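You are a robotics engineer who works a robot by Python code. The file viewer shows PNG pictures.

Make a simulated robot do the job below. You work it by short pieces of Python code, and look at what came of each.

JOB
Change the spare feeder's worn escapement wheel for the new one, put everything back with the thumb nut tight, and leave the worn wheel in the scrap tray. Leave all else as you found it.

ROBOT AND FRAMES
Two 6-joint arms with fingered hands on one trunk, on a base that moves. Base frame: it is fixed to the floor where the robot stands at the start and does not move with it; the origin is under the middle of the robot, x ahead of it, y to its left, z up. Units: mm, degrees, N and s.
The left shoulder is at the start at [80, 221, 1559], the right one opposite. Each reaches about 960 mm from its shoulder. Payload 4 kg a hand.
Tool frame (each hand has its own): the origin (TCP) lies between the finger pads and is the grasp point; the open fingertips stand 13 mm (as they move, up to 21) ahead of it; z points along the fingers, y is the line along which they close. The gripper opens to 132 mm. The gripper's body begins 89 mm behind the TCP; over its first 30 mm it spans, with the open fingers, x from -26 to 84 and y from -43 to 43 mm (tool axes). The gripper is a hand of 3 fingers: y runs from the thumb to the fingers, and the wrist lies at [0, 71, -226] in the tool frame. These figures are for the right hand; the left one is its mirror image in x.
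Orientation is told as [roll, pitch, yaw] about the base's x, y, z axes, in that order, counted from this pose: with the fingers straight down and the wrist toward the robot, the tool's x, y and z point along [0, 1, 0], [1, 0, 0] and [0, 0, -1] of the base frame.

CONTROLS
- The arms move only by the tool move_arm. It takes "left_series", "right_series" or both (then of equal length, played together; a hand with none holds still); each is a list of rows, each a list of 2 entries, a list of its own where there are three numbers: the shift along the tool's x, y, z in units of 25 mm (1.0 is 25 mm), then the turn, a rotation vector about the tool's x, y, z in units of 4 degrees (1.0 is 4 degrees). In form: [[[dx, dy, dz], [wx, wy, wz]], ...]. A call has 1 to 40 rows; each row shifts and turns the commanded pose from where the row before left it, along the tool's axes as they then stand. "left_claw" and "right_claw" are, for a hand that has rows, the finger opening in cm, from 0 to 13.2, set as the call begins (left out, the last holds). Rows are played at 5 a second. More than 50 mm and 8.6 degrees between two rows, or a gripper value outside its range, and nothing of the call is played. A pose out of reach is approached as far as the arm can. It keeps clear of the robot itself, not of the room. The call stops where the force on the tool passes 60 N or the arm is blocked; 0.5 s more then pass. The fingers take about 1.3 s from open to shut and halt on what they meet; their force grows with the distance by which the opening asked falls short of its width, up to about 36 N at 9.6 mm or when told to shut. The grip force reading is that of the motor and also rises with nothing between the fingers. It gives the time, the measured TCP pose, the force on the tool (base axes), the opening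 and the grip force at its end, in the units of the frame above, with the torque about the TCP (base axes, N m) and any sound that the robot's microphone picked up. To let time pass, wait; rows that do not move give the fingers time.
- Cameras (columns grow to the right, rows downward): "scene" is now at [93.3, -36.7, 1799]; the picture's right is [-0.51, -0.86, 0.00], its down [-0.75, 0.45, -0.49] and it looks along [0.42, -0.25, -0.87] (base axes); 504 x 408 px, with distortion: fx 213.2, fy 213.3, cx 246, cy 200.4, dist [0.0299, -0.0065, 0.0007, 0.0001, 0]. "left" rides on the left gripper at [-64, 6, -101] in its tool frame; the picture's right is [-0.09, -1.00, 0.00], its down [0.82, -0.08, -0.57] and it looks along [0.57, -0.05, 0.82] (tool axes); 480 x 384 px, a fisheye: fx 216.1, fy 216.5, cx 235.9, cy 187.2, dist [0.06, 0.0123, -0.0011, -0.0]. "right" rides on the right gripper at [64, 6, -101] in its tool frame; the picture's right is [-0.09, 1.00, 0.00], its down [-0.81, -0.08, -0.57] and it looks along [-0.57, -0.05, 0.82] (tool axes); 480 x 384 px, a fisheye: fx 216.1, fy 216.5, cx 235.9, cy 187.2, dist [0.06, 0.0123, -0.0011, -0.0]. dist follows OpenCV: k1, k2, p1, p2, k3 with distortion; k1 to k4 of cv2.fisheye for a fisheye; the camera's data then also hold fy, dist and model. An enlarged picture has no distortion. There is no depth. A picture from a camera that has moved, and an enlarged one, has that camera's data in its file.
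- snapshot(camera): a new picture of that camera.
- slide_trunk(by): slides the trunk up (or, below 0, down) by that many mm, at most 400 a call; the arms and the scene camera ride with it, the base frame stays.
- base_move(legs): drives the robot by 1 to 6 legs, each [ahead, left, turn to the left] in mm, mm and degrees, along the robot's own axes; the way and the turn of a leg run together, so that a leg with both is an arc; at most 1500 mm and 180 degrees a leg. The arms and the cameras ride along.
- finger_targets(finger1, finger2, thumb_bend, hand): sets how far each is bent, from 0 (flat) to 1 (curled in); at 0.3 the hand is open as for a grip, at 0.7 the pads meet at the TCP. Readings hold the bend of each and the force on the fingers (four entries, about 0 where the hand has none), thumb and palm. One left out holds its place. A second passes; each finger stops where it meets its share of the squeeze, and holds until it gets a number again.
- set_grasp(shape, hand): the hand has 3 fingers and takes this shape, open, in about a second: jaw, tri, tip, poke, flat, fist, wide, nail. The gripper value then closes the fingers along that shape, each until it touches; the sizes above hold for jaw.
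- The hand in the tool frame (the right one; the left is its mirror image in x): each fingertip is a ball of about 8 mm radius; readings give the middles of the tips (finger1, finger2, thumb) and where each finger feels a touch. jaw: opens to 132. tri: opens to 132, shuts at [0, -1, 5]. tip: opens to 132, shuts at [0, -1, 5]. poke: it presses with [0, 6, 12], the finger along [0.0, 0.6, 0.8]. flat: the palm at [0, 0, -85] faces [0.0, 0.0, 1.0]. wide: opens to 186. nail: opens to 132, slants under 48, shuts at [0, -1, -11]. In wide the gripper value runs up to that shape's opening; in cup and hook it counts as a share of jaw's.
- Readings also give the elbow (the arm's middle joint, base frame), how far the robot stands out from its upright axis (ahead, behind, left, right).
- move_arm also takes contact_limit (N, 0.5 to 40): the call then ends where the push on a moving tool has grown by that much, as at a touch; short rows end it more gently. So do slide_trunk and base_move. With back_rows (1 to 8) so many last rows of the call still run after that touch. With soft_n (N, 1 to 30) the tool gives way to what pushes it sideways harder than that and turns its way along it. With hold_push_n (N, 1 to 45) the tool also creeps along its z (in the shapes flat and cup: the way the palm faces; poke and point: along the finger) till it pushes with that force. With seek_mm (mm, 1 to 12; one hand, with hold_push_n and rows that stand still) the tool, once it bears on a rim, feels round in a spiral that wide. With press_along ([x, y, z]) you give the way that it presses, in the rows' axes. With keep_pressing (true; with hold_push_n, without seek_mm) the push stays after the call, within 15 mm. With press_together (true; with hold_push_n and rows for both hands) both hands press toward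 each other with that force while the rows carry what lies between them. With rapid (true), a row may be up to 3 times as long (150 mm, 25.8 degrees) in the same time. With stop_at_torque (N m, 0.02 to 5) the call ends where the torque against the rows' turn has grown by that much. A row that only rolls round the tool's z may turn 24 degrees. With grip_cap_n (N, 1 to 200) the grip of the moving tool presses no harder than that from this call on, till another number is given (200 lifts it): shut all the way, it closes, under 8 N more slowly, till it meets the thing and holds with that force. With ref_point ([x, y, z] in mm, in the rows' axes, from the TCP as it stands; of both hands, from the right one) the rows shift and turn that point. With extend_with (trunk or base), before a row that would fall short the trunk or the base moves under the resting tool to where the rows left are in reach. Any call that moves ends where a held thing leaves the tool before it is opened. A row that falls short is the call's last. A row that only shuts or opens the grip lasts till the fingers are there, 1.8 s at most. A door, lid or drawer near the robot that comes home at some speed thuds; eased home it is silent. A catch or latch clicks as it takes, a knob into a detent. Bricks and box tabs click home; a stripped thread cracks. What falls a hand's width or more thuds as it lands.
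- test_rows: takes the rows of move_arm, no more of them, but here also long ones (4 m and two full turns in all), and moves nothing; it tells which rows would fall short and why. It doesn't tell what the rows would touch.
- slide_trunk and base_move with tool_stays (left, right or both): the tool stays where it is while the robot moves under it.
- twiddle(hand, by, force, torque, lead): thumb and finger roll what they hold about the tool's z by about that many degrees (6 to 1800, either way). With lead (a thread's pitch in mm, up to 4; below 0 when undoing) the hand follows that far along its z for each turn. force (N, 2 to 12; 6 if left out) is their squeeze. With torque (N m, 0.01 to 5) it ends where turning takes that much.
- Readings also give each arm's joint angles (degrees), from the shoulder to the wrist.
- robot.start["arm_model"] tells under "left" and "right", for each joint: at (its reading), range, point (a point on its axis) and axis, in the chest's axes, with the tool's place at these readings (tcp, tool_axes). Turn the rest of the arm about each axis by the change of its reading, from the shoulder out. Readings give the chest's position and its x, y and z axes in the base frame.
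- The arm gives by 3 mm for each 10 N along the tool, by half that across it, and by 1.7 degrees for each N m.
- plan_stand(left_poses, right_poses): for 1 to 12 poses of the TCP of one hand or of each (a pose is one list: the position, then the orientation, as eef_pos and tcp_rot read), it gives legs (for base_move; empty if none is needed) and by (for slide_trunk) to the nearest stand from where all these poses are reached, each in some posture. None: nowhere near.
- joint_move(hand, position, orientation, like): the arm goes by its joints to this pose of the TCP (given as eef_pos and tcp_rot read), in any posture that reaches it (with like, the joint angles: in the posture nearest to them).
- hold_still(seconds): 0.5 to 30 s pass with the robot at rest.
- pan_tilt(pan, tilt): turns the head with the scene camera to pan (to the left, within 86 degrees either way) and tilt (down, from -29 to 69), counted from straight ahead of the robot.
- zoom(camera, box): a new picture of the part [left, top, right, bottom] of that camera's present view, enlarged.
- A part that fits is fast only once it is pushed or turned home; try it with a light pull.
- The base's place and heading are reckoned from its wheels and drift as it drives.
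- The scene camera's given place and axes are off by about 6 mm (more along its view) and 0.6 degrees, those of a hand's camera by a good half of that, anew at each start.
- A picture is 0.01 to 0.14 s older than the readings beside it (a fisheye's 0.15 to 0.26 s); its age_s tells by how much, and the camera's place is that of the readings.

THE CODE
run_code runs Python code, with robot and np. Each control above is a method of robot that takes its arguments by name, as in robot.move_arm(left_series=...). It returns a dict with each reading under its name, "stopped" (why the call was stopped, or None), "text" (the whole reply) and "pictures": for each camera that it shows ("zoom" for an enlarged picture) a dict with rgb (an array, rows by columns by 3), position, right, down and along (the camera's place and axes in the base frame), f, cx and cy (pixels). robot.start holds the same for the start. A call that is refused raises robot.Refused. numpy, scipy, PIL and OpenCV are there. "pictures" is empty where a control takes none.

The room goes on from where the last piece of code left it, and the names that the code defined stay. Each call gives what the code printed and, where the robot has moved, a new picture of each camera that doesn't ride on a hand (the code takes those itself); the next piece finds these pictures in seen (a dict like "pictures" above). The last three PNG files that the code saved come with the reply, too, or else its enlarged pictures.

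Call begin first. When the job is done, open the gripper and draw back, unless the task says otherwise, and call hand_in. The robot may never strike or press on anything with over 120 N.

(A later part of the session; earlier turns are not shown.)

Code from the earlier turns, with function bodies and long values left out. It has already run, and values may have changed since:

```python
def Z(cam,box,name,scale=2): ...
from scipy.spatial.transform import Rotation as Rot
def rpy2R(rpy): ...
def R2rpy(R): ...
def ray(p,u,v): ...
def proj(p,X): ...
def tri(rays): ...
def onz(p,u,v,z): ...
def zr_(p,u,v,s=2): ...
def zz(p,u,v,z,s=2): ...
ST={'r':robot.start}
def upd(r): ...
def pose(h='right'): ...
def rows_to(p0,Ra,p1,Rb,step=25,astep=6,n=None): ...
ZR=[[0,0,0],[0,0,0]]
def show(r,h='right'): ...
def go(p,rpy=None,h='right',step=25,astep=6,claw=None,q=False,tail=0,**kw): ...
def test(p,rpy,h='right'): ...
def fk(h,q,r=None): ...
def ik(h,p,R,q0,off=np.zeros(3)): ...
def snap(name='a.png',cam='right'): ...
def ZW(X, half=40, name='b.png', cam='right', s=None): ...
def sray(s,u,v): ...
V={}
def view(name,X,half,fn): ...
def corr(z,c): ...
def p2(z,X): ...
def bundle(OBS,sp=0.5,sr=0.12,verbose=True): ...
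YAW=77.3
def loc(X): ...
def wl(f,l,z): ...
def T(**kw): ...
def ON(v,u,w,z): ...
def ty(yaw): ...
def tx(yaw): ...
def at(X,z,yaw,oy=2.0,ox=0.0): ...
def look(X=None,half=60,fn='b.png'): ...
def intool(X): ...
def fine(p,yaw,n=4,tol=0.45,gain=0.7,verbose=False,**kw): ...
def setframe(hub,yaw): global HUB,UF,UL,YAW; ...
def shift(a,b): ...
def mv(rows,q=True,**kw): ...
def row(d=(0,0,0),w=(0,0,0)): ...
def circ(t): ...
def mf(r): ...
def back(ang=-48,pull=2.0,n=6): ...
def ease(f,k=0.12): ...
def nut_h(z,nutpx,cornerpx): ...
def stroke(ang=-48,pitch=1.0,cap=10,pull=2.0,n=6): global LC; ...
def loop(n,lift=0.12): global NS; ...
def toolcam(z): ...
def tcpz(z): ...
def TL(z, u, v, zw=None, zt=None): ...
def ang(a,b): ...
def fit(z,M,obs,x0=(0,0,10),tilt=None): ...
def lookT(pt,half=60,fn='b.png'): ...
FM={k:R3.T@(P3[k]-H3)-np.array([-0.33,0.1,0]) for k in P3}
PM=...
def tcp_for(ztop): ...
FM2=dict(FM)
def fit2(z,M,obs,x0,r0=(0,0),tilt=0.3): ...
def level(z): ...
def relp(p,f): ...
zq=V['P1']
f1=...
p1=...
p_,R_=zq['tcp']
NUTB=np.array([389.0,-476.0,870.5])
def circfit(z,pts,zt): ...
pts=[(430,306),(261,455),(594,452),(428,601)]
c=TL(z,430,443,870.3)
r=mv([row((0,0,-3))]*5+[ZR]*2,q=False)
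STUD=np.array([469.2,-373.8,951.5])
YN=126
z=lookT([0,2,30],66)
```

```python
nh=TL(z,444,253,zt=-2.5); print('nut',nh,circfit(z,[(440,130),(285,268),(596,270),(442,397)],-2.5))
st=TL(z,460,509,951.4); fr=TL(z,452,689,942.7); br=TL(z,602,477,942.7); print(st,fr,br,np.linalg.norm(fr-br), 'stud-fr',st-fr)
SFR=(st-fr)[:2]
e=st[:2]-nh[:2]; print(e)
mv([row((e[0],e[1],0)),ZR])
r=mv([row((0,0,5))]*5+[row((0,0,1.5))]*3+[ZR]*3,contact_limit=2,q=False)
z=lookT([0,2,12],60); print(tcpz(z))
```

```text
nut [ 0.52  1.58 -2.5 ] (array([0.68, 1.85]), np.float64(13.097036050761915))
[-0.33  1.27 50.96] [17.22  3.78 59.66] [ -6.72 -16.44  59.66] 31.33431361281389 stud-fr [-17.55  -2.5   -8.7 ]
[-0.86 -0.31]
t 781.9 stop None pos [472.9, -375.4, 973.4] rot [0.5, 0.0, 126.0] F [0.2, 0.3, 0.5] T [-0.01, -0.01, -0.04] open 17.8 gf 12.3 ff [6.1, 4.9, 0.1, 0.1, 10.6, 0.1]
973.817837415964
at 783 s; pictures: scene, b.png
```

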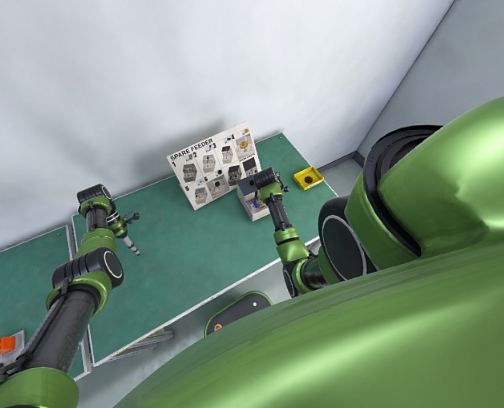

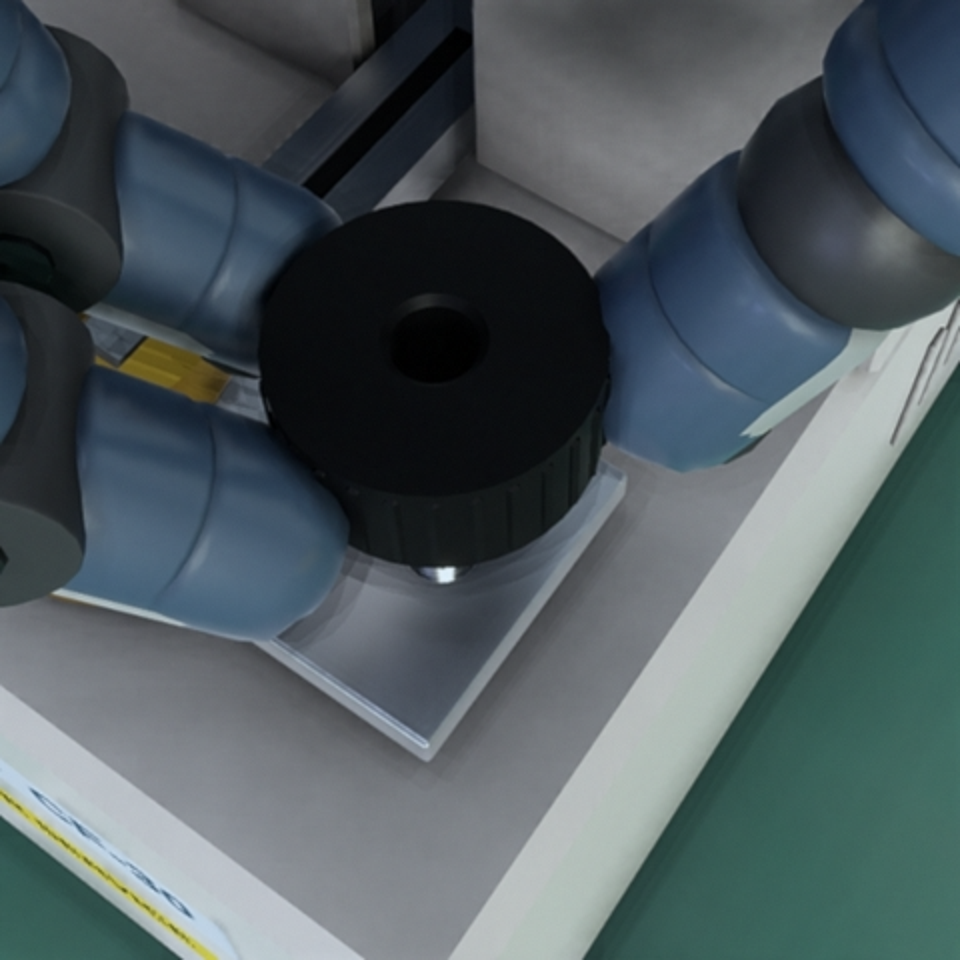

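```python
for zt_ in (30,31,32):
    fr=TL(z,428,745,zt=zt_); br=TL(z,626,476,zt=zt_); print(zt_,np.linalg.norm(fr-br),fr[:2]+SFR)
nh=TL(z,436,337,zt=-2.5); print(nh)
fr=TL(z,428,745,942.9); e=fr[:2]+SFR-nh[:2]; print(e)
if np.abs(e).max()<2:
    if np.abs(e).max()>0.25: mv([row((e[0],e[1],0)),ZR])
    r=mv([row((0,0,0.6))]*16+[ZR]*2,contact_limit=2,q=False); print(mf(r))
    r=mv([ZR]*8,hold_push_n=2,q=False); print(mf(r))
    z=lookT([0,2,12],60); print(tcpz(z))
```

```text
30 30.966111516246595 [1.75 2.38]
31 31.201189921652716 [1.38 2.39]
32 31.436268327058837 [1.02 2.4 ]
[ 0.49  1.81 -2.5 ]
[0.92 0.58]
t 786.6 stop stopped in row 13 (right hand): the force on the tool changed by as much as was asked; the commanded pose now lies on the row's line, as far along as the tool got pos [471.8, -374.8, 965.0] rot [0.3, -0.2, 126.1] F [-0.2, -1.1, -0.1] T [0.0, 0.01, 0.01] open 17.8 gf 11.5 ff [6.8, 4.8, 0.0, 0.0, 10.9, 0.1]
[-0.2 -1.1 -0.1]
t 788.3 stop None pos [471.8, -374.7, 964.6] rot [0.3, -0.1, 126.1] F [-0.8, -0.5, 2.4] T [0.03, 0.07, 0.01] open 17.7 gf 12.1 ff [7.2, 4.5, 0.1, 0.0, 11.7, 0.1]
[-0.98 -1.03  2.19]
964.3678374159641
at 789 s; pictures: scene, b.png
```

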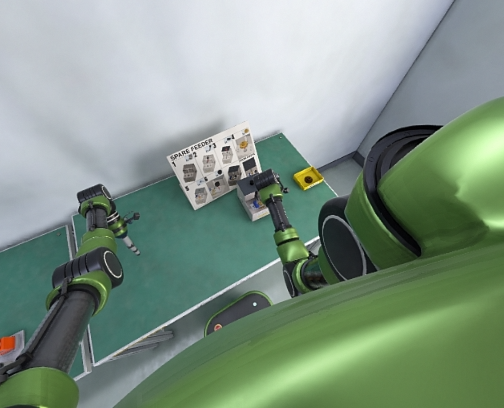

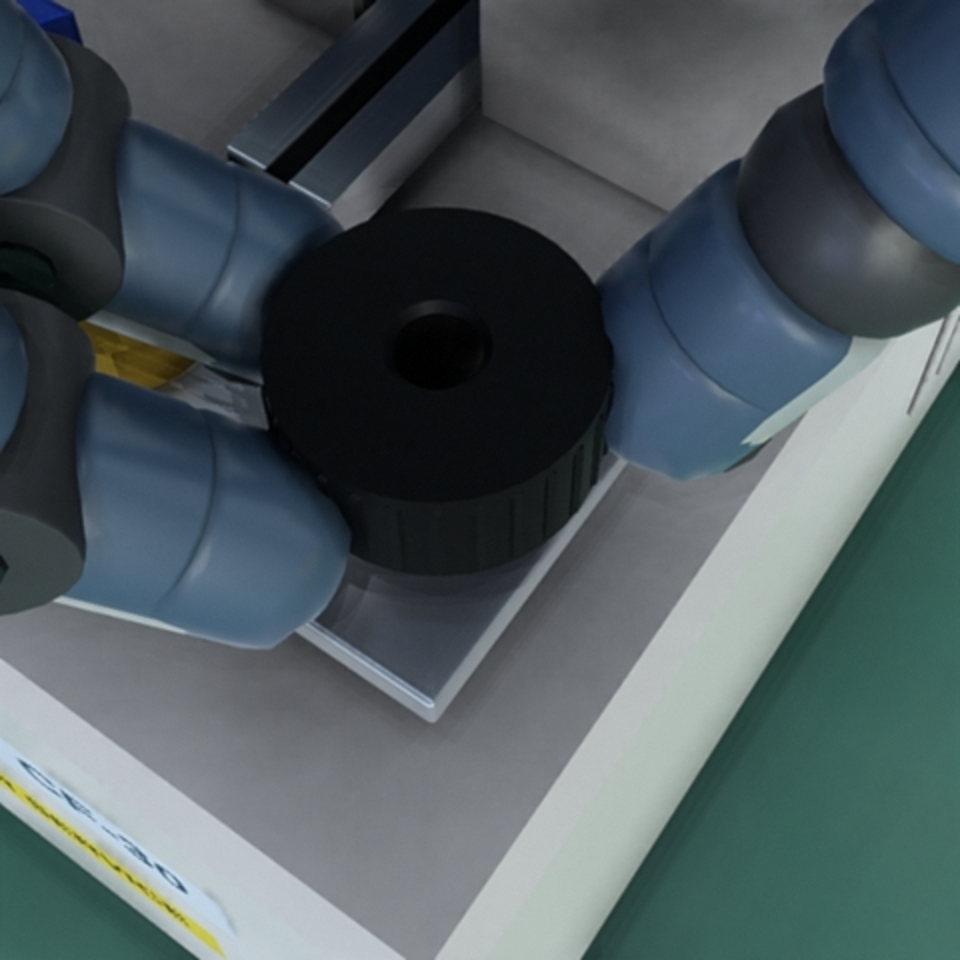

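```python
r=mv([row((0,0,0),(0,0,6))]*8+[ZR]*2,hold_push_n=2,ref_point=[0.4,1.9,0],stop_at_torque=0.15,q=False); print(mf(r))
r=mv([row((0,0,-1.0))]+[ZR]*4,q=False); print(mf(r))
r=mv([row((0,0,-1.5))]+[ZR]*4,q=False); print(mf(r))
r=mv([row((0,0,1.5))]+[ZR]*4,q=False); print(mf(r))
z=lookT([0,2,12],60); print(tcpz(z))
```

```text
t 791.5 stop None pos [471.2, -375.6, 964.3] rot [0.1, -0.1, 78.2] F [-0.5, -1.9, 2.8] T [0.0, 0.05, 0.02] open 17.7 gf 12.2 ff [7.1, 4.5, 0.0, 0.0, 12.8, 0.1]
[-1.56 -1.82  2.21]
t 792.6 stop None pos [471.1, -375.6, 964.6] rot [0.0, -0.2, 78.2] F [-0.2, -0.9, -0.2] T [-0.01, 0.02, 0.01] open 17.7 gf 11.8 ff [7.1, 4.6, 0.0, 0.1, 12.4, 0.0]
[-1.12 -1.14  0.05]
t 793.7 stop None pos [470.4, -374.7, 966.5] rot [0.1, -0.2, 78.2] F [-0.8, -0.3, -4.2] T [-0.02, 0.01, 0.01] open 17.6 gf 11.9 ff [6.8, 4.5, 0.0, 0.1, 11.0, 0.1]
[-0.91 -0.58 -4.36]
t 794.8 stop None pos [470.5, -374.8, 966.2] rot [0.0, -0.2, 78.2] F [-0.2, -0.5, -1.2] T [-0.01, 0.0, 0.04] open 17.6 gf 12.0 ff [7.0, 4.5, 0.1, 0.1, 11.2, 0.0]
[-1.4  -0.41 -2.47]
966.030626585643
at 796 s; pictures: scene, b.png
```

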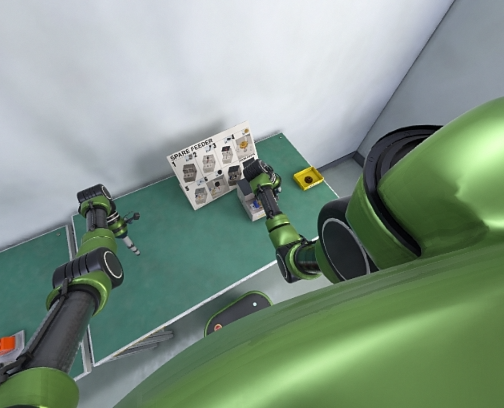

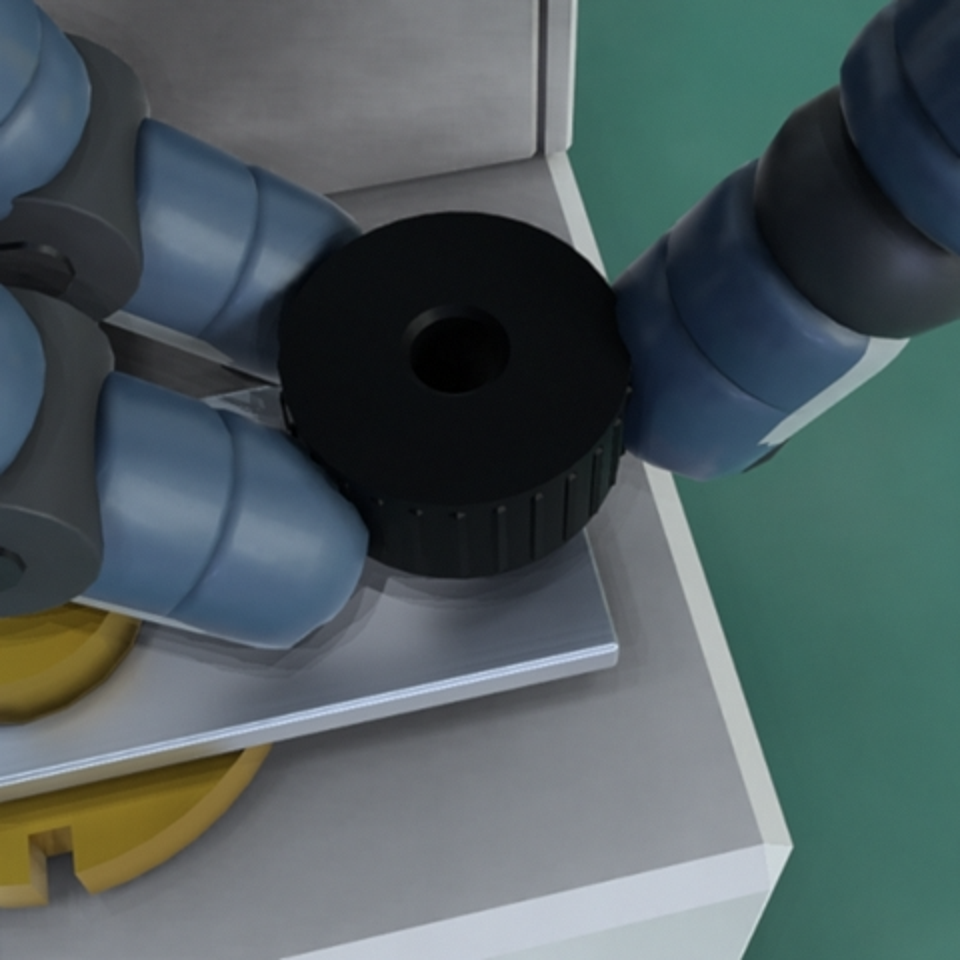

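```python
NT=1; LC=np.array([0.4,2.0])
def windback():
    mv([ZR]*4,right_claw=2.7)
    yaw=R2rpy(pose()[1])[2]; a=127-yaw; n=max(1,int(np.ceil(a/8)))
    r=mv([row((0,0,0),(0,0,-a/n))]*n+[ZR],ref_point=[0,3,0])
    return r
def tstroke(ztgt,cap=10,tq=0.08,a=48,n=8):
    global LC,NT
    r=windback()
    if np.linalg.norm(r['right_ft_force'])>3: print('force on return',r['right_ft_force']); return 'force'
    e=(LC-[0,2.8])*0.5; dz=np.clip((pose()[0][2]-ztgt)*0.5,-1,1)
    rp=R2rpy(pose()[1]); rv=Rot.from_matrix(pose()[1].T@rpy2R([0,0,rp[2]])).as_rotvec(degrees=True)*0.4
    mv([row((e[0],e[1],dz),(rv[0],rv[1],0)),ZR])
    r=mv([ZR]*6,right_claw=0,grip_cap_n=cap)
    t=r.get('right_touch',[])
    LC=circ(t)[0] if len(t)==3 and all(x is not None for x in t) else np.array([0,2.8])
    f0=mf(r)
    r=upd(robot.move_arm(right_series=[row((0,0,a/360/n),(0,0,a/n))]*n+[ZR]*3,ref_point=[0,2.8,0],stop_at_torque=tq)); NT+=1
    print(NT,'c',LC,'F0',f0,'F1',mf(r),'tq',r['right_torque'][2],'pos',r['right_eef_pos'],'yaw',r['right_tcp_rot'][2],r['stopped'])
    if r['stopped']: return 'stopped'
    if np.linalg.norm(mf(r)[:2])>5: return 'side'
for i in range(14):
    s_=tstroke(max(961.8,965-0.13*NT))
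    if s_: print(s_); break
z=lookT([0,2,12],60); print(tcpz(z))
```

```text
2 c [3.76 3.28] F0 [-0.12  0.45  0.14] F1 [ 1.15 -3.21 -0.35] tq 0.03 pos [471.7, -376.3, 965.0] yaw 78.5 None
3 c [0.72 3.48] F0 [-0.26 -0.04  0.09] F1 [-1.16 -0.24 -0.11] tq -0.01 pos [469.2, -376.5, 964.4] yaw 79.2 None
4 c [0.18 3.  ] F0 [-0.05  1.28  0.18] F1 [0.08 2.4  0.08] tq 0.04 pos [470.7, -376.6, 964.7] yaw 78.8 None
5 c [1.14 2.61] F0 [-0.47  0.74  0.09] F1 [ 1.75 -0.43  0.26] tq 0.01 pos [468.7, -376.4, 965.2] yaw 79.1 None
6 c [0.6  2.19] F0 [-0.14  0.69  0.1 ] F1 [0.95 1.85 0.07] tq -0.01 pos [467.9, -376.2, 963.4] yaw 79.0 None
7 c [-0.71  2.94] F0 [-0.44  0.45  0.1 ] F1 [-0.4   2.68  0.2 ] tq 0.04 pos [467.8, -377.5, 963.2] yaw 78.7 None
8 c [0.4  2.87] F0 [-0.58  0.9   0.36] F1 [ 0.47  1.66 -0.23] tq 0.04 pos [469.4, -377.0, 962.7] yaw 79.1 None
9 c [0.56 2.91] F0 [-0.67 -0.07  0.17] F1 [-0.68  1.97 -0.01] tq 0.07 pos [468.6, -377.0, 962.2] yaw 78.8 None
10 c [-0.88  3.1 ] F0 [-0.91  0.66 -0.07] F1 [-2.92  1.74  0.49] tq 0.06 pos [468.5, -377.2, 963.4] yaw 78.9 None
11 c [0.66 3.09] F0 [-1.15  0.38  0.3 ] F1 [-0.61  0.09 -0.2 ] tq 0.01 pos [468.6, -376.4, 964.7] yaw 79.1 None
12 c [0.86 2.8 ] F0 [-0.28  0.69  0.14] F1 [-1.16  0.83  0.07] tq 0.02 pos [469.4, -376.8, 964.4] yaw 79.0 None
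13 c [-0.93  2.91] F0 [ 0.08 -0.01 -0.11] F1 [-1.88 -0.25 -0.11] tq 0.03 pos [470.1, -376.0, 964.8] yaw 78.9 None
14 c [0.09 2.65] F0 [ 0.39  0.13 -0.04] F1 [ 0.02 -0.21 -0.01] tq 0.03 pos [470.2, -376.3, 962.8] yaw 79.2 None
15 c [1.47 3.1 ] F0 [-0.62  0.76  0.22] F1 [ 1.12 -0.41 -0.04] tq 0.02 pos [470.5, -376.1, 963.9] yaw 78.8 None
963.9429965143374
at 914 s; pictures: scene, b.png
```

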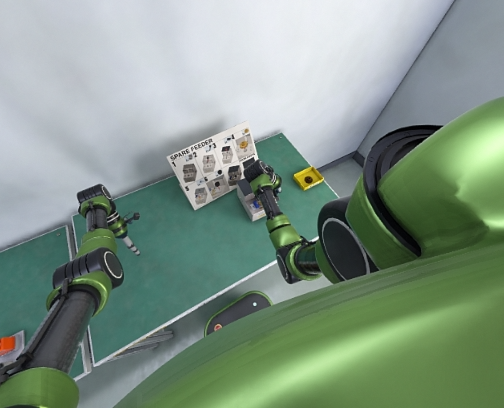

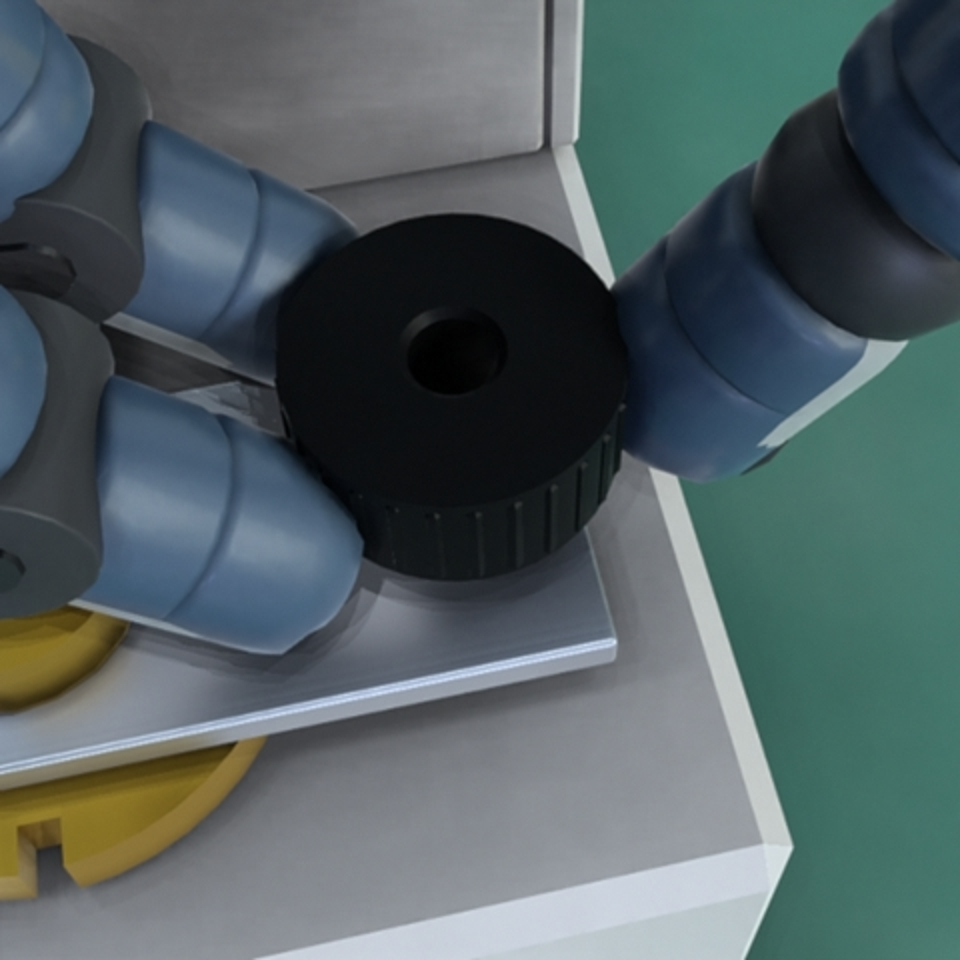

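```python
for i in range(14):
    s_=tstroke(max(961.8,965-0.13*NT))
    if s_: print(s_); break
z=lookT([0,2,12],60); print(tcpz(z))
```

```text
16 c [1.54 2.96] F0 [-0.42  0.73 -0.01] F1 [2.12 0.77 0.2 ] tq 0.02 pos [469.5, -376.1, 962.5] yaw 79.1 None
17 c [-0.9  2.5] F0 [-0.72  0.99  0.16] F1 [-1.53  3.12  0.06] tq 0.02 pos [467.5, -376.0, 962.8] yaw 79.0 None
18 c [-1.07  2.71] F0 [-1.01  1.2  -0.02] F1 [-0.92  2.43  0.04] tq 0.04 pos [468.5, -376.9, 962.1] yaw 79.0 None
19 c [2.16 2.58] F0 [-0.76  0.92  0.13] F1 [ 1.96 -1.44 -0.04] tq 0.04 pos [471.4, -374.9, 960.9] yaw 78.9 None
20 c [-0.57  2.43] F0 [-0.68  1.11  0.06] F1 [-0.39  2.23  0.21] tq 0.02 pos [468.8, -376.5, 960.9] yaw 79.2 None
21 c [-0.    2.45] F0 [-0.85  1.8  -0.05] F1 [-0.53  2.98 -0.1 ] tq 0.03 pos [469.4, -377.5, 962.0] yaw 78.9 None
22 c [-0.48  3.01] F0 [-1.04  1.27 -0.19] F1 [-2.99  3.37 -0.12] tq -0.02 pos [469.2, -377.2, 961.3] yaw 79.2 None
23 c [-0.65  2.83] F0 [-1.81  0.78 -0.03] F1 [-3.48  2.72  1.01] tq 0.05 pos [468.6, -375.5, 961.8] yaw 78.9 None
24 c [1.07 3.21] F0 [-0.4   0.39  0.02] F1 [-2.07 -0.3   0.1 ] tq 0.05 pos [469.7, -376.7, 961.3] yaw 78.9 None
25 c [1.27 3.1 ] F0 [ 0.33  0.28 -0.08] F1 [ 0.55 -1.7   0.09] tq 0.03 pos [471.0, -377.9, 962.4] yaw 79.1 None
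26 c [-0.64  3.52] F0 [-0.28  0.57 -0.11] F1 [-1.1   1.91  0.26] tq 0.04 pos [469.8, -377.8, 961.1] yaw 78.9 None
27 c [1.82 2.26] F0 [-0.64  0.48  0.16] F1 [-2.44 -0.89  0.39] tq 0.06 pos [469.0, -376.5, 961.4] yaw 79.2 None
28 c [0.65 2.54] F0 [-1.22  1.56  0.06] F1 [-1.74  2.66 -0.34] tq 0.05 pos [468.8, -376.2, 961.5] yaw 79.0 None
29 c [0.1  3.01] F0 [-0.83  1.79  0.04] F1 [-0.52  2.24 -0.24] tq 0.03 pos [470.1, -377.0, 961.2] yaw 79.0 None
961.3340424554547
at 1031 s; pictures: scene, b.png
```

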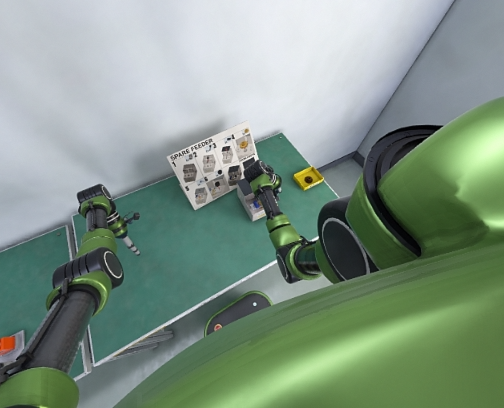

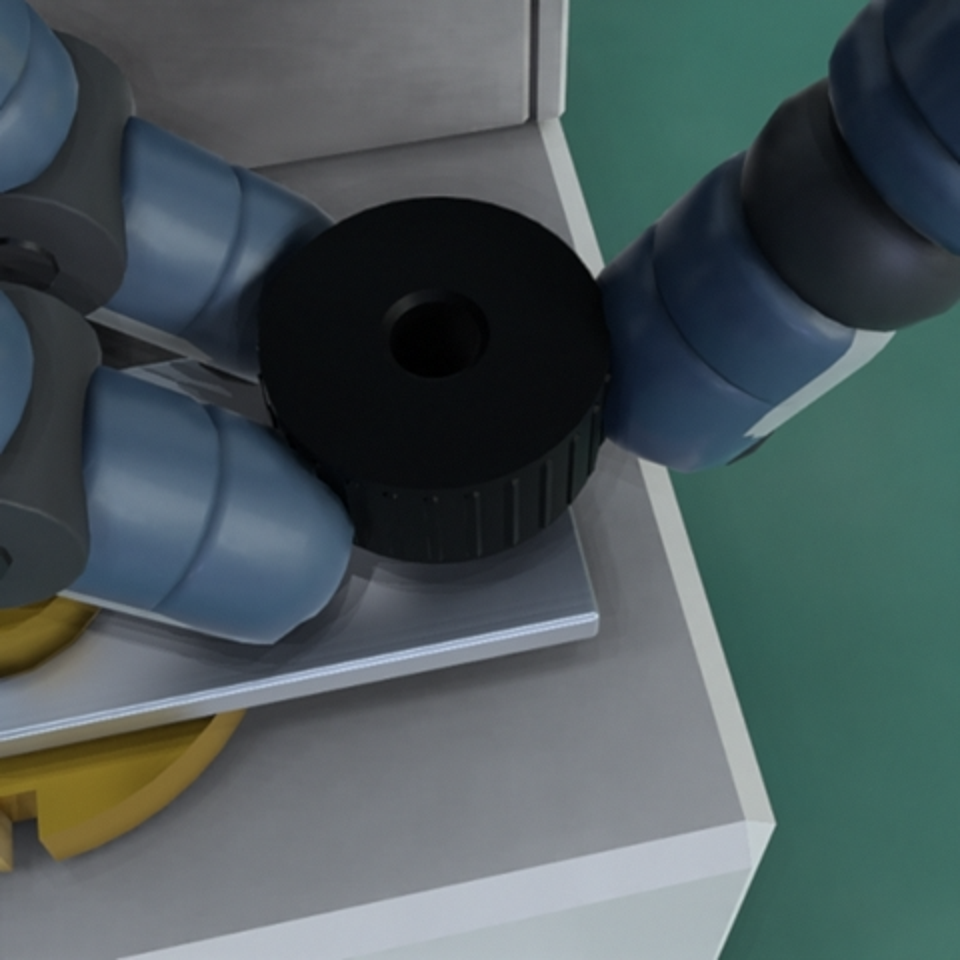

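```python
for i in range(12):
    s_=tstroke(961.5,cap=14,tq=0.07)
    if s_: print(s_); break
z=lookT([0,2,12],60); print(tcpz(z))
```

```text
30 c [1.81 3.87] F0 [-0.6   1.29 -0.16] F1 [-1.94 -0.26 -0.19] tq 0.05 pos [470.0, -378.0, 961.1] yaw 78.8 None
31 c [-0.85  2.86] F0 [-0.38  0.24  0.11] F1 [-1.27  2.44  0.36] tq 0.0 pos [468.9, -378.1, 961.4] yaw 79.0 None
32 c [0.1  3.43] F0 [-1.09  1.1   0.08] F1 [-2.89  1.19  0.3 ] tq 0.03 pos [469.4, -377.6, 959.1] yaw 78.8 None
33 c [-0.86  2.8 ] F0 [ 0.29  0.58 -0.06] F1 [-2.07  0.46  0.12] tq 0.02 pos [468.5, -377.0, 959.2] yaw 79.1 None
34 c [0.73 3.06] F0 [-0.73  1.32  0.29] F1 [-1.6   0.15 -0.06] tq 0.01 pos [469.0, -376.5, 960.6] yaw 78.9 None
35 c [-0.47  2.68] F0 [-0.99  0.81 -0.23] F1 [-2.85  1.38 -0.18] tq 0.04 pos [468.4, -376.3, 962.2] yaw 79.0 None
36 c [1.55 2.64] F0 [-0.55  0.42  0.19] F1 [-2.52 -0.49  0.11] tq 0.07 pos [469.5, -377.1, 961.1] yaw 79.0 None
37 c [0.06 2.86] F0 [-1.11  0.8   0.15] F1 [-2.32 -0.11 -0.32] tq 0.06 pos [470.1, -376.5, 961.7] yaw 79.2 None
38 c [0.4  2.91] F0 [-0.94  1.16 -0.03] F1 [-1.49  0.84 -0.09] tq 0.06 pos [468.8, -376.9, 961.9] yaw 78.8 None
39 c [-0.04  3.72] F0 [-0.78  1.68  0.02] F1 [0.2 0.  0.2] tq 0.0 pos [470.5, -378.0, 962.2] yaw 108.4 stopped in row 4 (right hand): the torque grew by the amount asked; the commanded pose is now the measured one
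stopped
961.9761735512775
at 1115 s; pictures: scene, b.png
```

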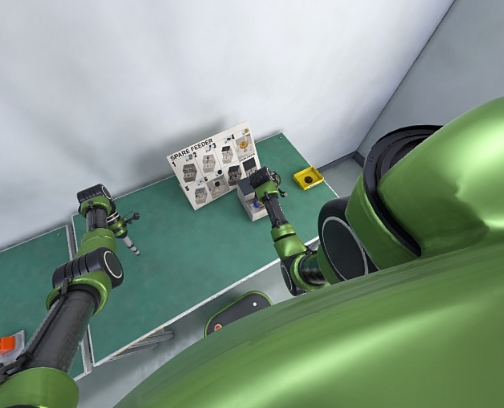

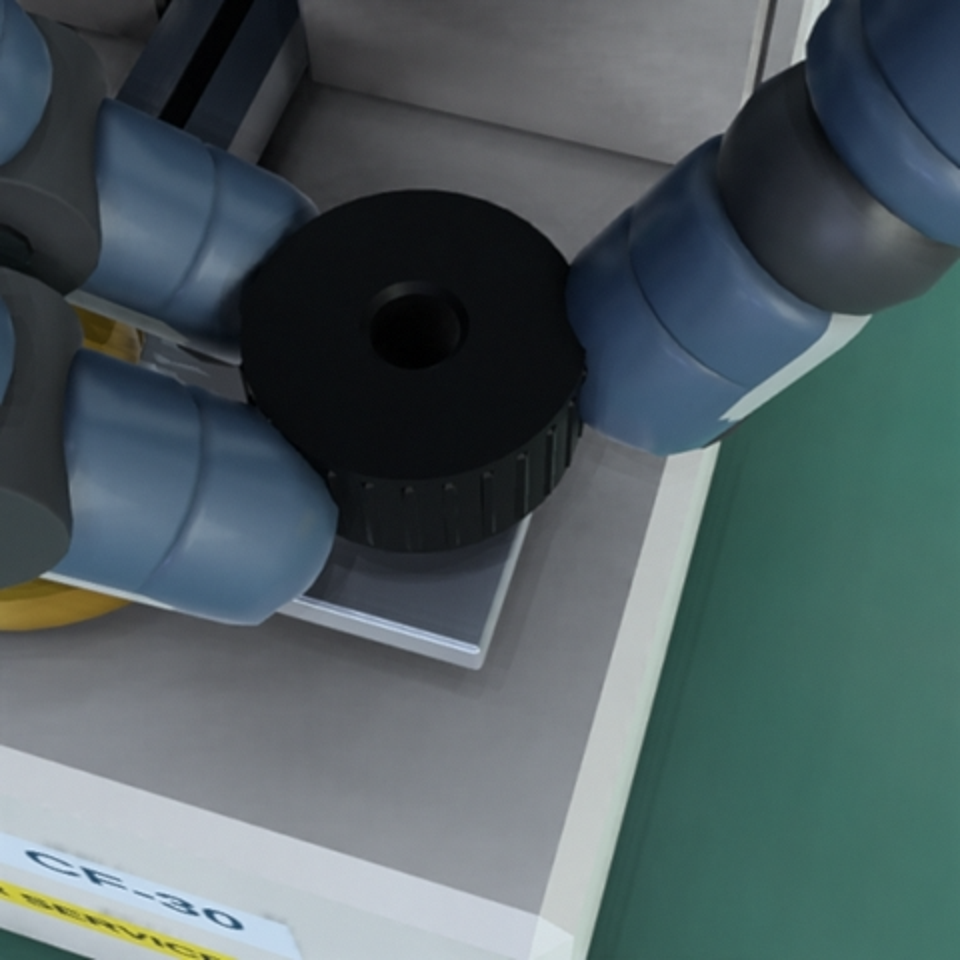

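```python
def tqz(n=5):
    v=[]
    for i in range(n):
        r=upd(robot.hold_still(seconds=0.5)); v.append(r['right_torque'][2])
    return round(float(np.mean(v)),3)
r=mv([ZR]*5,right_claw=0,grip_cap_n=26,q=False); print(tqz())
for i in range(7):
    r=mv([row((0,0,0),(0,0,2))]*2+[ZR]*2,ref_point=[0,3,0]); t_=tqz(4)
    print(r['right_tcp_rot'][2],t_,mf(ST['r']),r['right_finger forces'])
    if t_>0.17: break
z=lookT([0,2,12],60); print(tcpz(z))
```

```text
t 1116.8 stop None pos [470.6, -378.1, 961.7] rot [0.0, -0.3, 108.4] F [0.1, 0.4, -0.1] T [0.05, 0.01, 0.03] open 18.0 gf 25.9 ff [13.9, 15.2, 0.0, 0.0, 24.4, 0.0]
0.012
104.7 0.08 [0.73 2.27 0.07] [15.5, 14.0, 0.0, 0.0, 23.6, 0.0]
100.7 0.103 [ 1.07  2.79 -0.18] [15.7, 14.3, 0.0, 0.0, 23.0, 0.1]
96.8 0.085 [1.46 3.85 0.08] [15.9, 14.6, 0.0, 0.0, 22.9, 0.1]
92.8 0.107 [0.97 2.77 0.22] [17.0, 14.2, 0.0, 0.0, 23.3, 0.0]
88.7 0.13 [ 1.01  2.9  -0.04] [17.2, 14.0, 0.0, 0.0, 23.2, 0.1]
84.9 0.13 [1.63 2.58 0.09] [16.6, 14.0, 0.0, 0.1, 22.1, 0.0]
80.7 0.125 [1.3  3.38 0.41] [16.8, 13.8, 0.0, 0.0, 21.9, 0.0]
961.8659227091302
at 1141 s; pictures: scene, b.png
```

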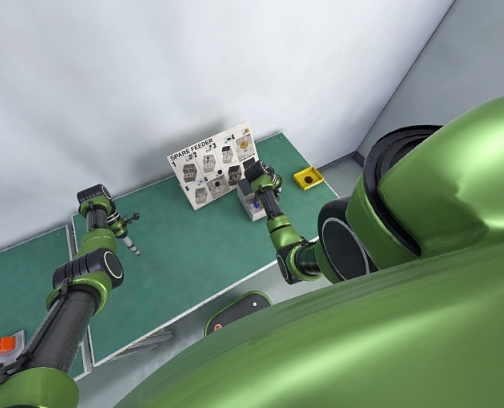

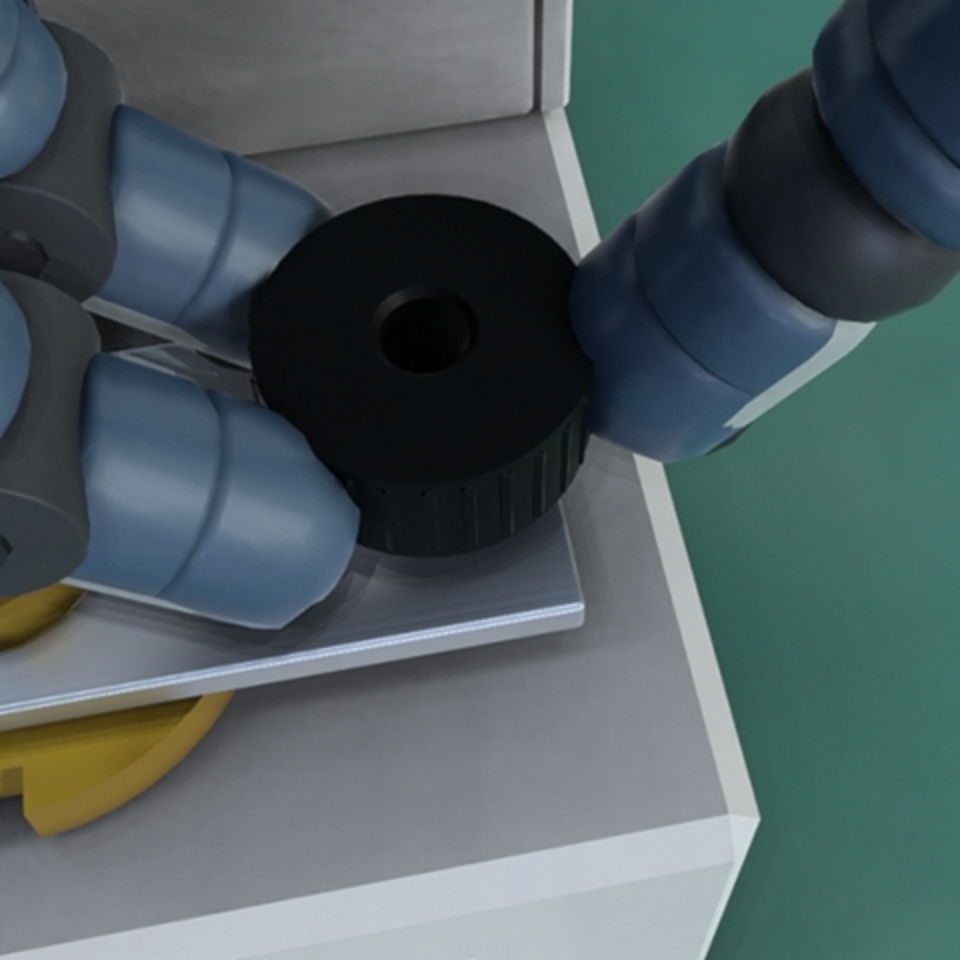

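```python
mv([row((0,0,0),(0,0,-1.5)),ZR],ref_point=[0,3,0])
mv([ZR]*4,right_claw=2.7)
yaw=R2rpy(pose()[1])[2]; a=122-yaw
r=mv([row((0,0,0),(0,0,-a/6))]*6+[ZR],ref_point=[0,3,0],q=False)
r=mv([ZR]*9,right_claw=0,grip_cap_n=26,q=False); print(r.get('right_touch'),tqz())
z=lookT([0,2,12],60,'a.png')
for i in range(9):
    r=mv([row((0,0,0),(0,0,2))]*2+[ZR]*2,ref_point=[0,3,0]); t_=tqz(4)
    print(r['right_tcp_rot'][2],t_,mf(ST['r']),r['right_finger forces'],[l for l in r['text'].split('\n') if 'sound' in l or 'hear' in l])
    if t_>0.18: break
z=lookT([0,2,12],60); print(tcpz(z))
```

```text
t 1145.5 stop None pos [472.3, -376.9, 961.5] rot [0.1, 0.2, 122.3] F [-0.7, 0.8, 0.7] T [-0.02, 0.02, 0.02] open 26.5 gf 0.1 ff [1.1, 0.0, 0.0, 0.0, 0.0, 0.0]
t 1148.5 stop None pos [471.6, -377.5, 961.5] rot [0.1, 0.1, 122.3] F [0.2, 1.5, -0.1] T [0.03, 0.04, 0.0] open 20.0 gf 18.4 ff [7.6, 8.6, 0.0, 0.0, 16.1, 0.0]
[[9.0, 14.0, 3.6], [-8.0, 13.7, 5.3], [0.1, -8.7, 2.8]] 0.016
118.6 0.11 [ 0.86  2.08 -0.04] [12.0, 11.4, 0.1, 0.0, 22.2, 0.0] []
114.7 0.14 [ 2.5   0.38 -0.2 ] [11.5, 11.1, 0.0, 0.0, 23.5, 0.0] []
110.7 0.135 [2.87 0.52 0.11] [11.6, 11.0, 0.1, 0.0, 23.5, 0.0] []
106.7 0.173 [ 1.07 -1.94 -1.32] [12.4, 9.8, 0.0, 0.0, 23.9, 0.0] []
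102.8 0.198 [-0.85 -0.42  0.3 ] [13.6, 9.9, 0.0, 0.1, 23.0, 0.0] []
960.6632306464708
at 1168 s; pictures: scene, a.png, b.png
```

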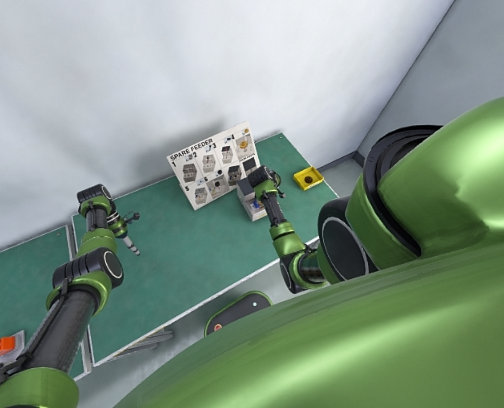

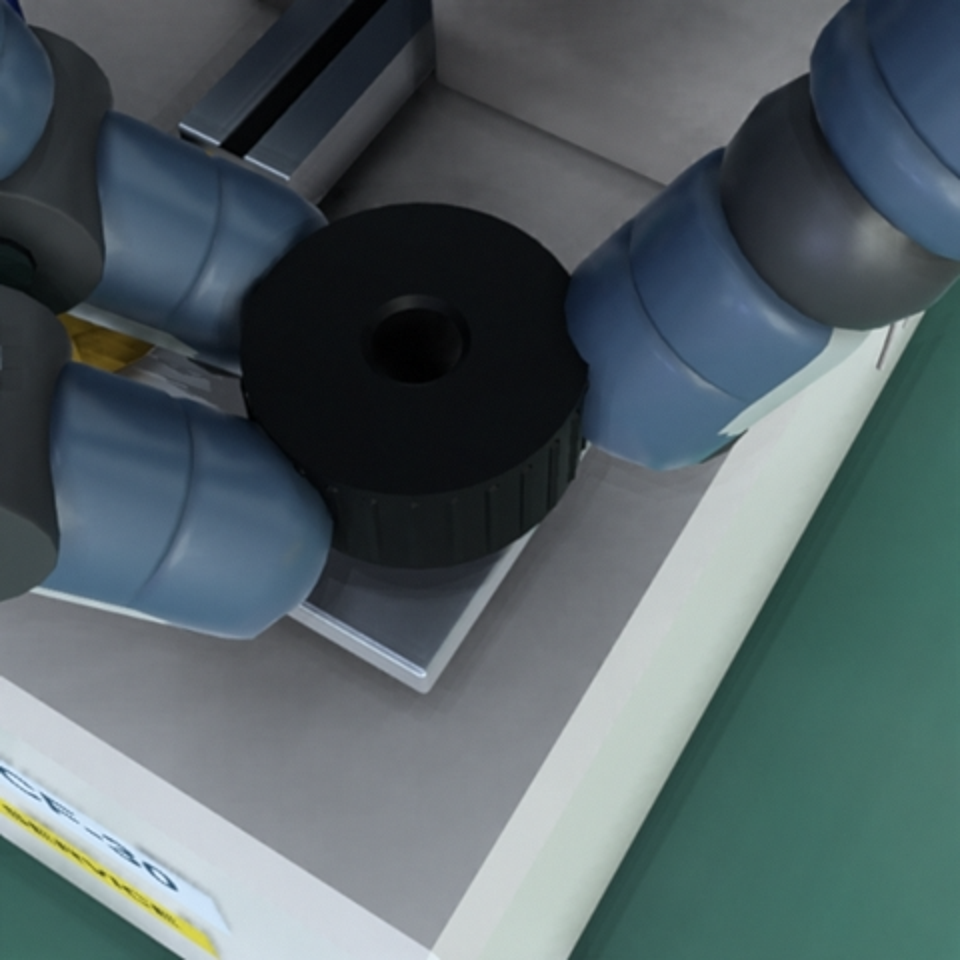

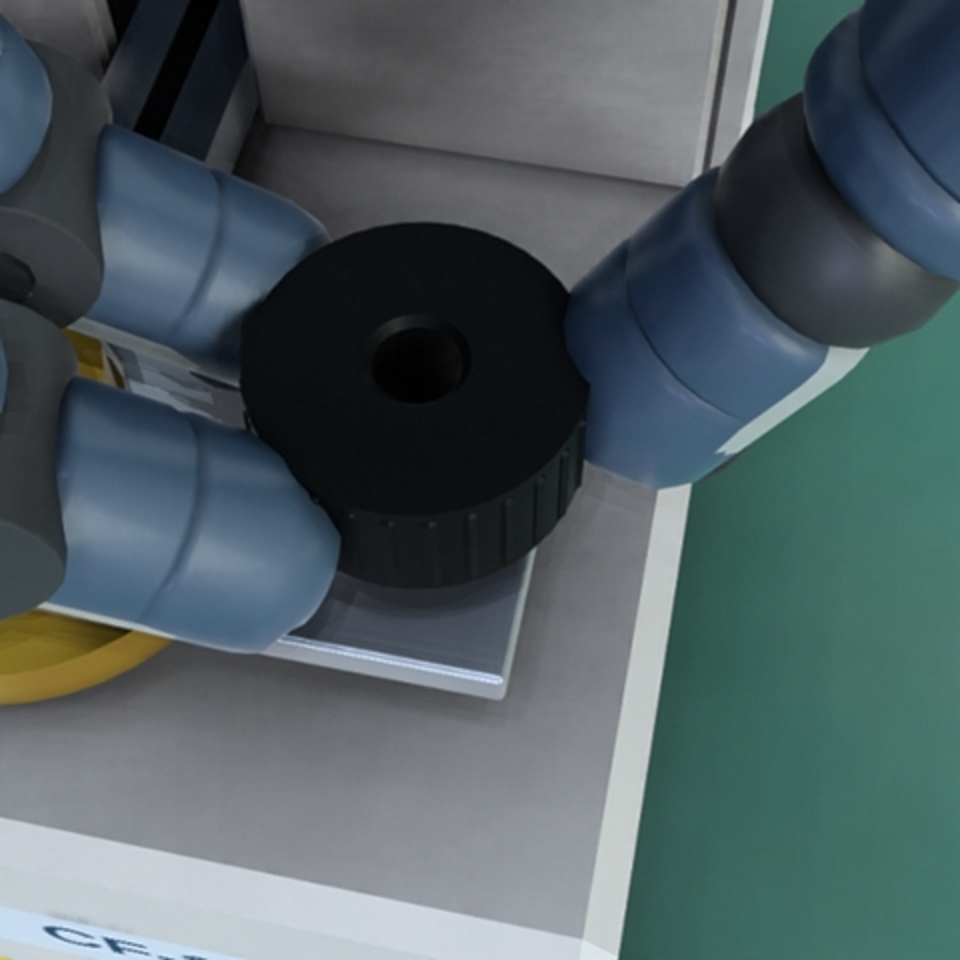

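```python
mv([row((0,0,0),(0,0,-1.0)),ZR],ref_point=[0,3,0])
r=mv([ZR]*6,right_claw=2.8,q=False)
r=mv([row((0,0,-3))]*5+[row((0,0,-8))]*5+[ZR],contact_limit=4,q=False)
go([372,-318,1020],[0,0,YAW],q=True,step=15,claw=13,tail=3)
z=look(wl(15,0,960),half=75,fn='a.png'); V['Q1']=z
go([385,-400,1025],[0,0,120],q=True,step=15,tail=3)
z=look(wl(25,0,960),half=85,fn='b.png'); V['Q2']=z
```

```text
t 1170.2 stop None pos [471.2, -376.1, 962.6] rot [0.3, -0.2, 103.4] F [0.5, 0.0, 0.0] T [-0.02, 0.0, 0.01] open 28.2 gf 0.1 ff [0.1, 0.1, 0.1, 0.0, 0.0, 0.0]
t 1173.3 stop None pos [469.2, -376.7, 1016.5] rot [0.3, -0.2, 103.4] F [-0.1, -0.1, 0.2] T [0.0, 0.0, 0.05] open 28.2 gf 0.0 ff [0.1, 0.0, 0.0, 0.0, 0.0, 0.0]
at 1179 s; pictures: scene, a.png, b.png
```

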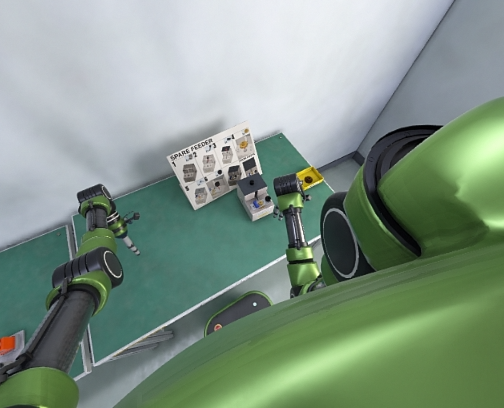

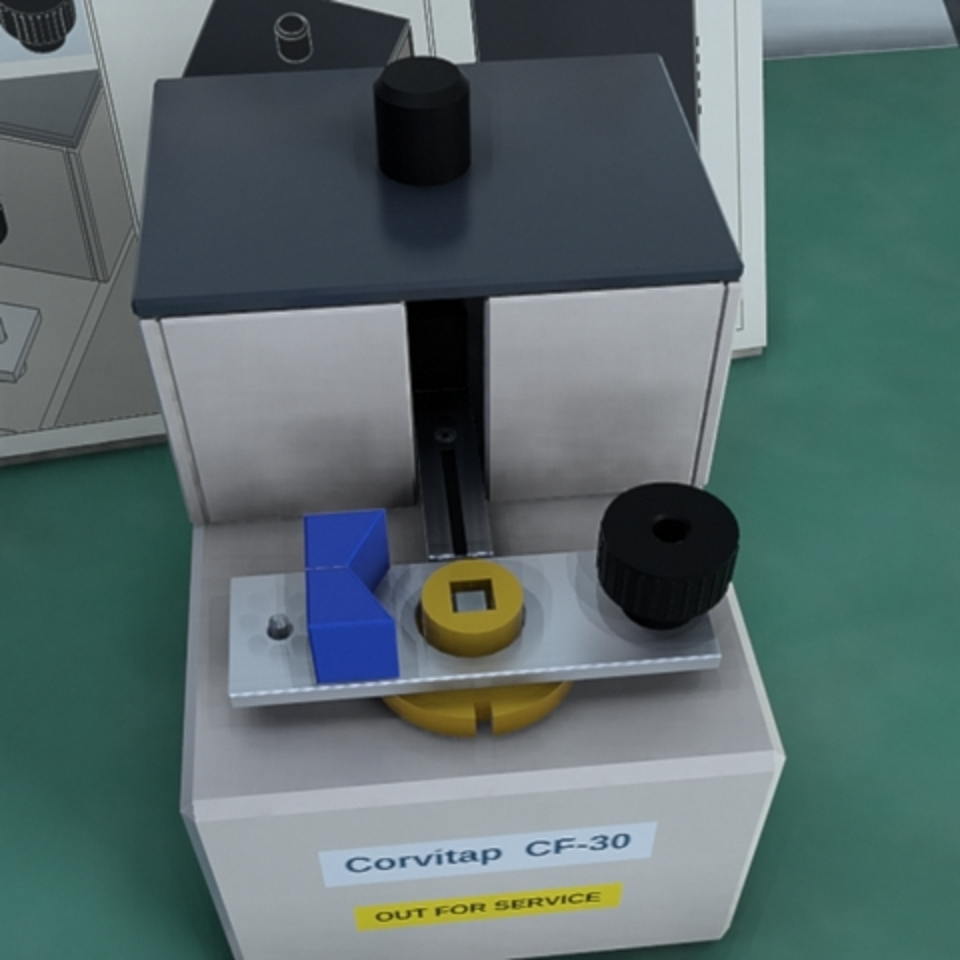

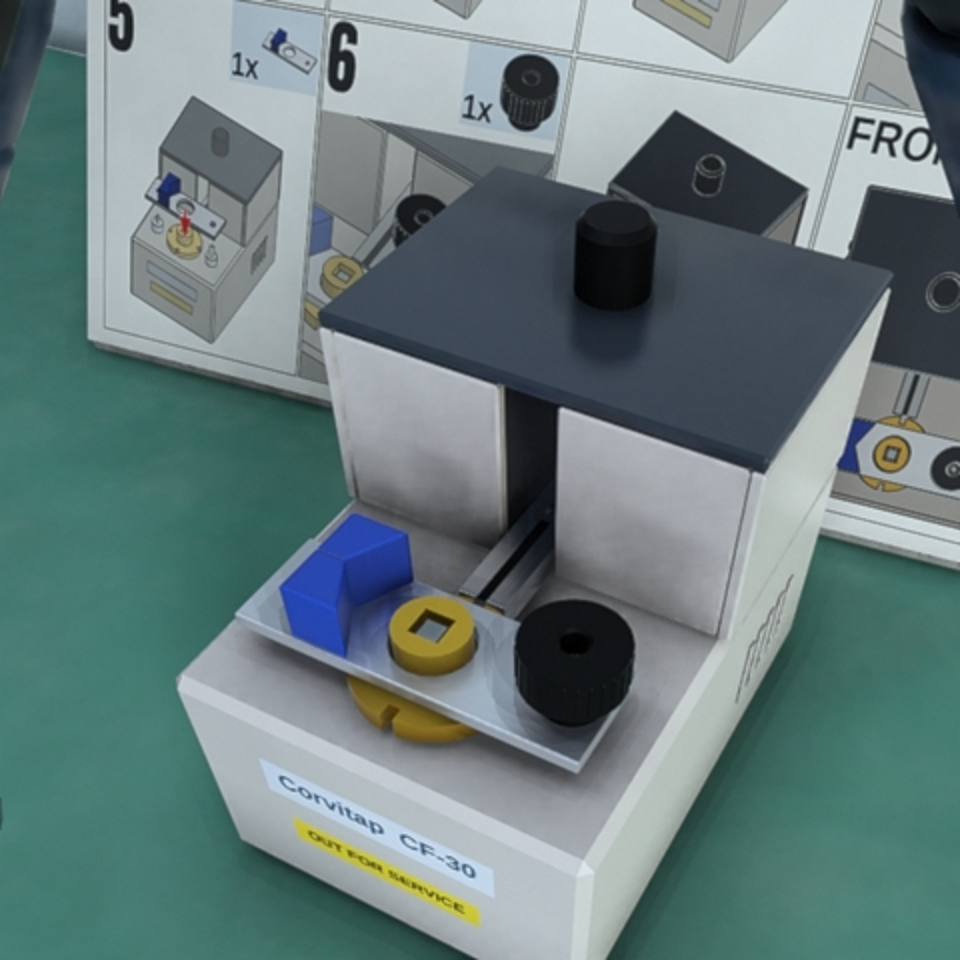

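```python
pts={k:T(Q1=a,Q2=b)[0] for k,(a,b) in dict(nut=((672,528),(575,642)),pFL=((229,694),(236,614)),pFR=((720,656),(578,766)),hub=((472,596),(431,627)),lTL=((319,852),(260,759)),lTR=((657,821),(494,871))).items()}
print(pts); print('nut above plate',pts['nut'][2]-pts['pFR'][2], 'yaw',ang(pts['lTL'],pts['lTR']))
upd(robot.set_grasp(shape='jaw',hand='right'))
setframe([472.3,-336,948.8],85.6)
print(test(wl(-6,0,918),[0,0,YAW]).split('\n')[0])
go(wl(-20,0,1025),[0,0,YAW],q=True,step=15,claw=13.2)
go(wl(-6,0,1000),[0,0,YAW],q=True,step=10)
go(wl(-6,0,960),[0,0,YAW],step=8,contact_limit=3,tail=2)
s=snap('a.png'); print(ST['r']['right_fingertips'])
z=lookT([0,0,25],130,'b.png')
```

```text
{'nut': array([ 470.21, -373.66,  962.3 ]), 'pFL': array([ 461.35, -286.55,  942.5 ]), 'pFR': array([ 454.63, -381.94,  941.31]), 'hub': array([ 472.84, -335.65,  948.34]), 'lTL': array([ 442.32, -298.45,  912.38]), 'lTR': array([ 437.76, -368.2 ,  911.62])}
nut above plate 20.987981548085145 yaw 86.26278426917628
every row is in reach
t 1185.1 stop None pos [465.5, -334.6, 959.2] rot [-0.1, 0.1, 85.7] F [-0.3, -0.4, -0.4] T [0.03, 0.01, -0.03] open 131.5 gf 0.2 ff [0.0, 0.0, 0.0, 0.0, 0.0, 0.1]
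[[12.6, 74.1, 5.7], [-11.3, 73.9, 5.0], [0.4, -75.2, 4.0]]
at 1186 s; pictures: scene, a.png, b.png
```

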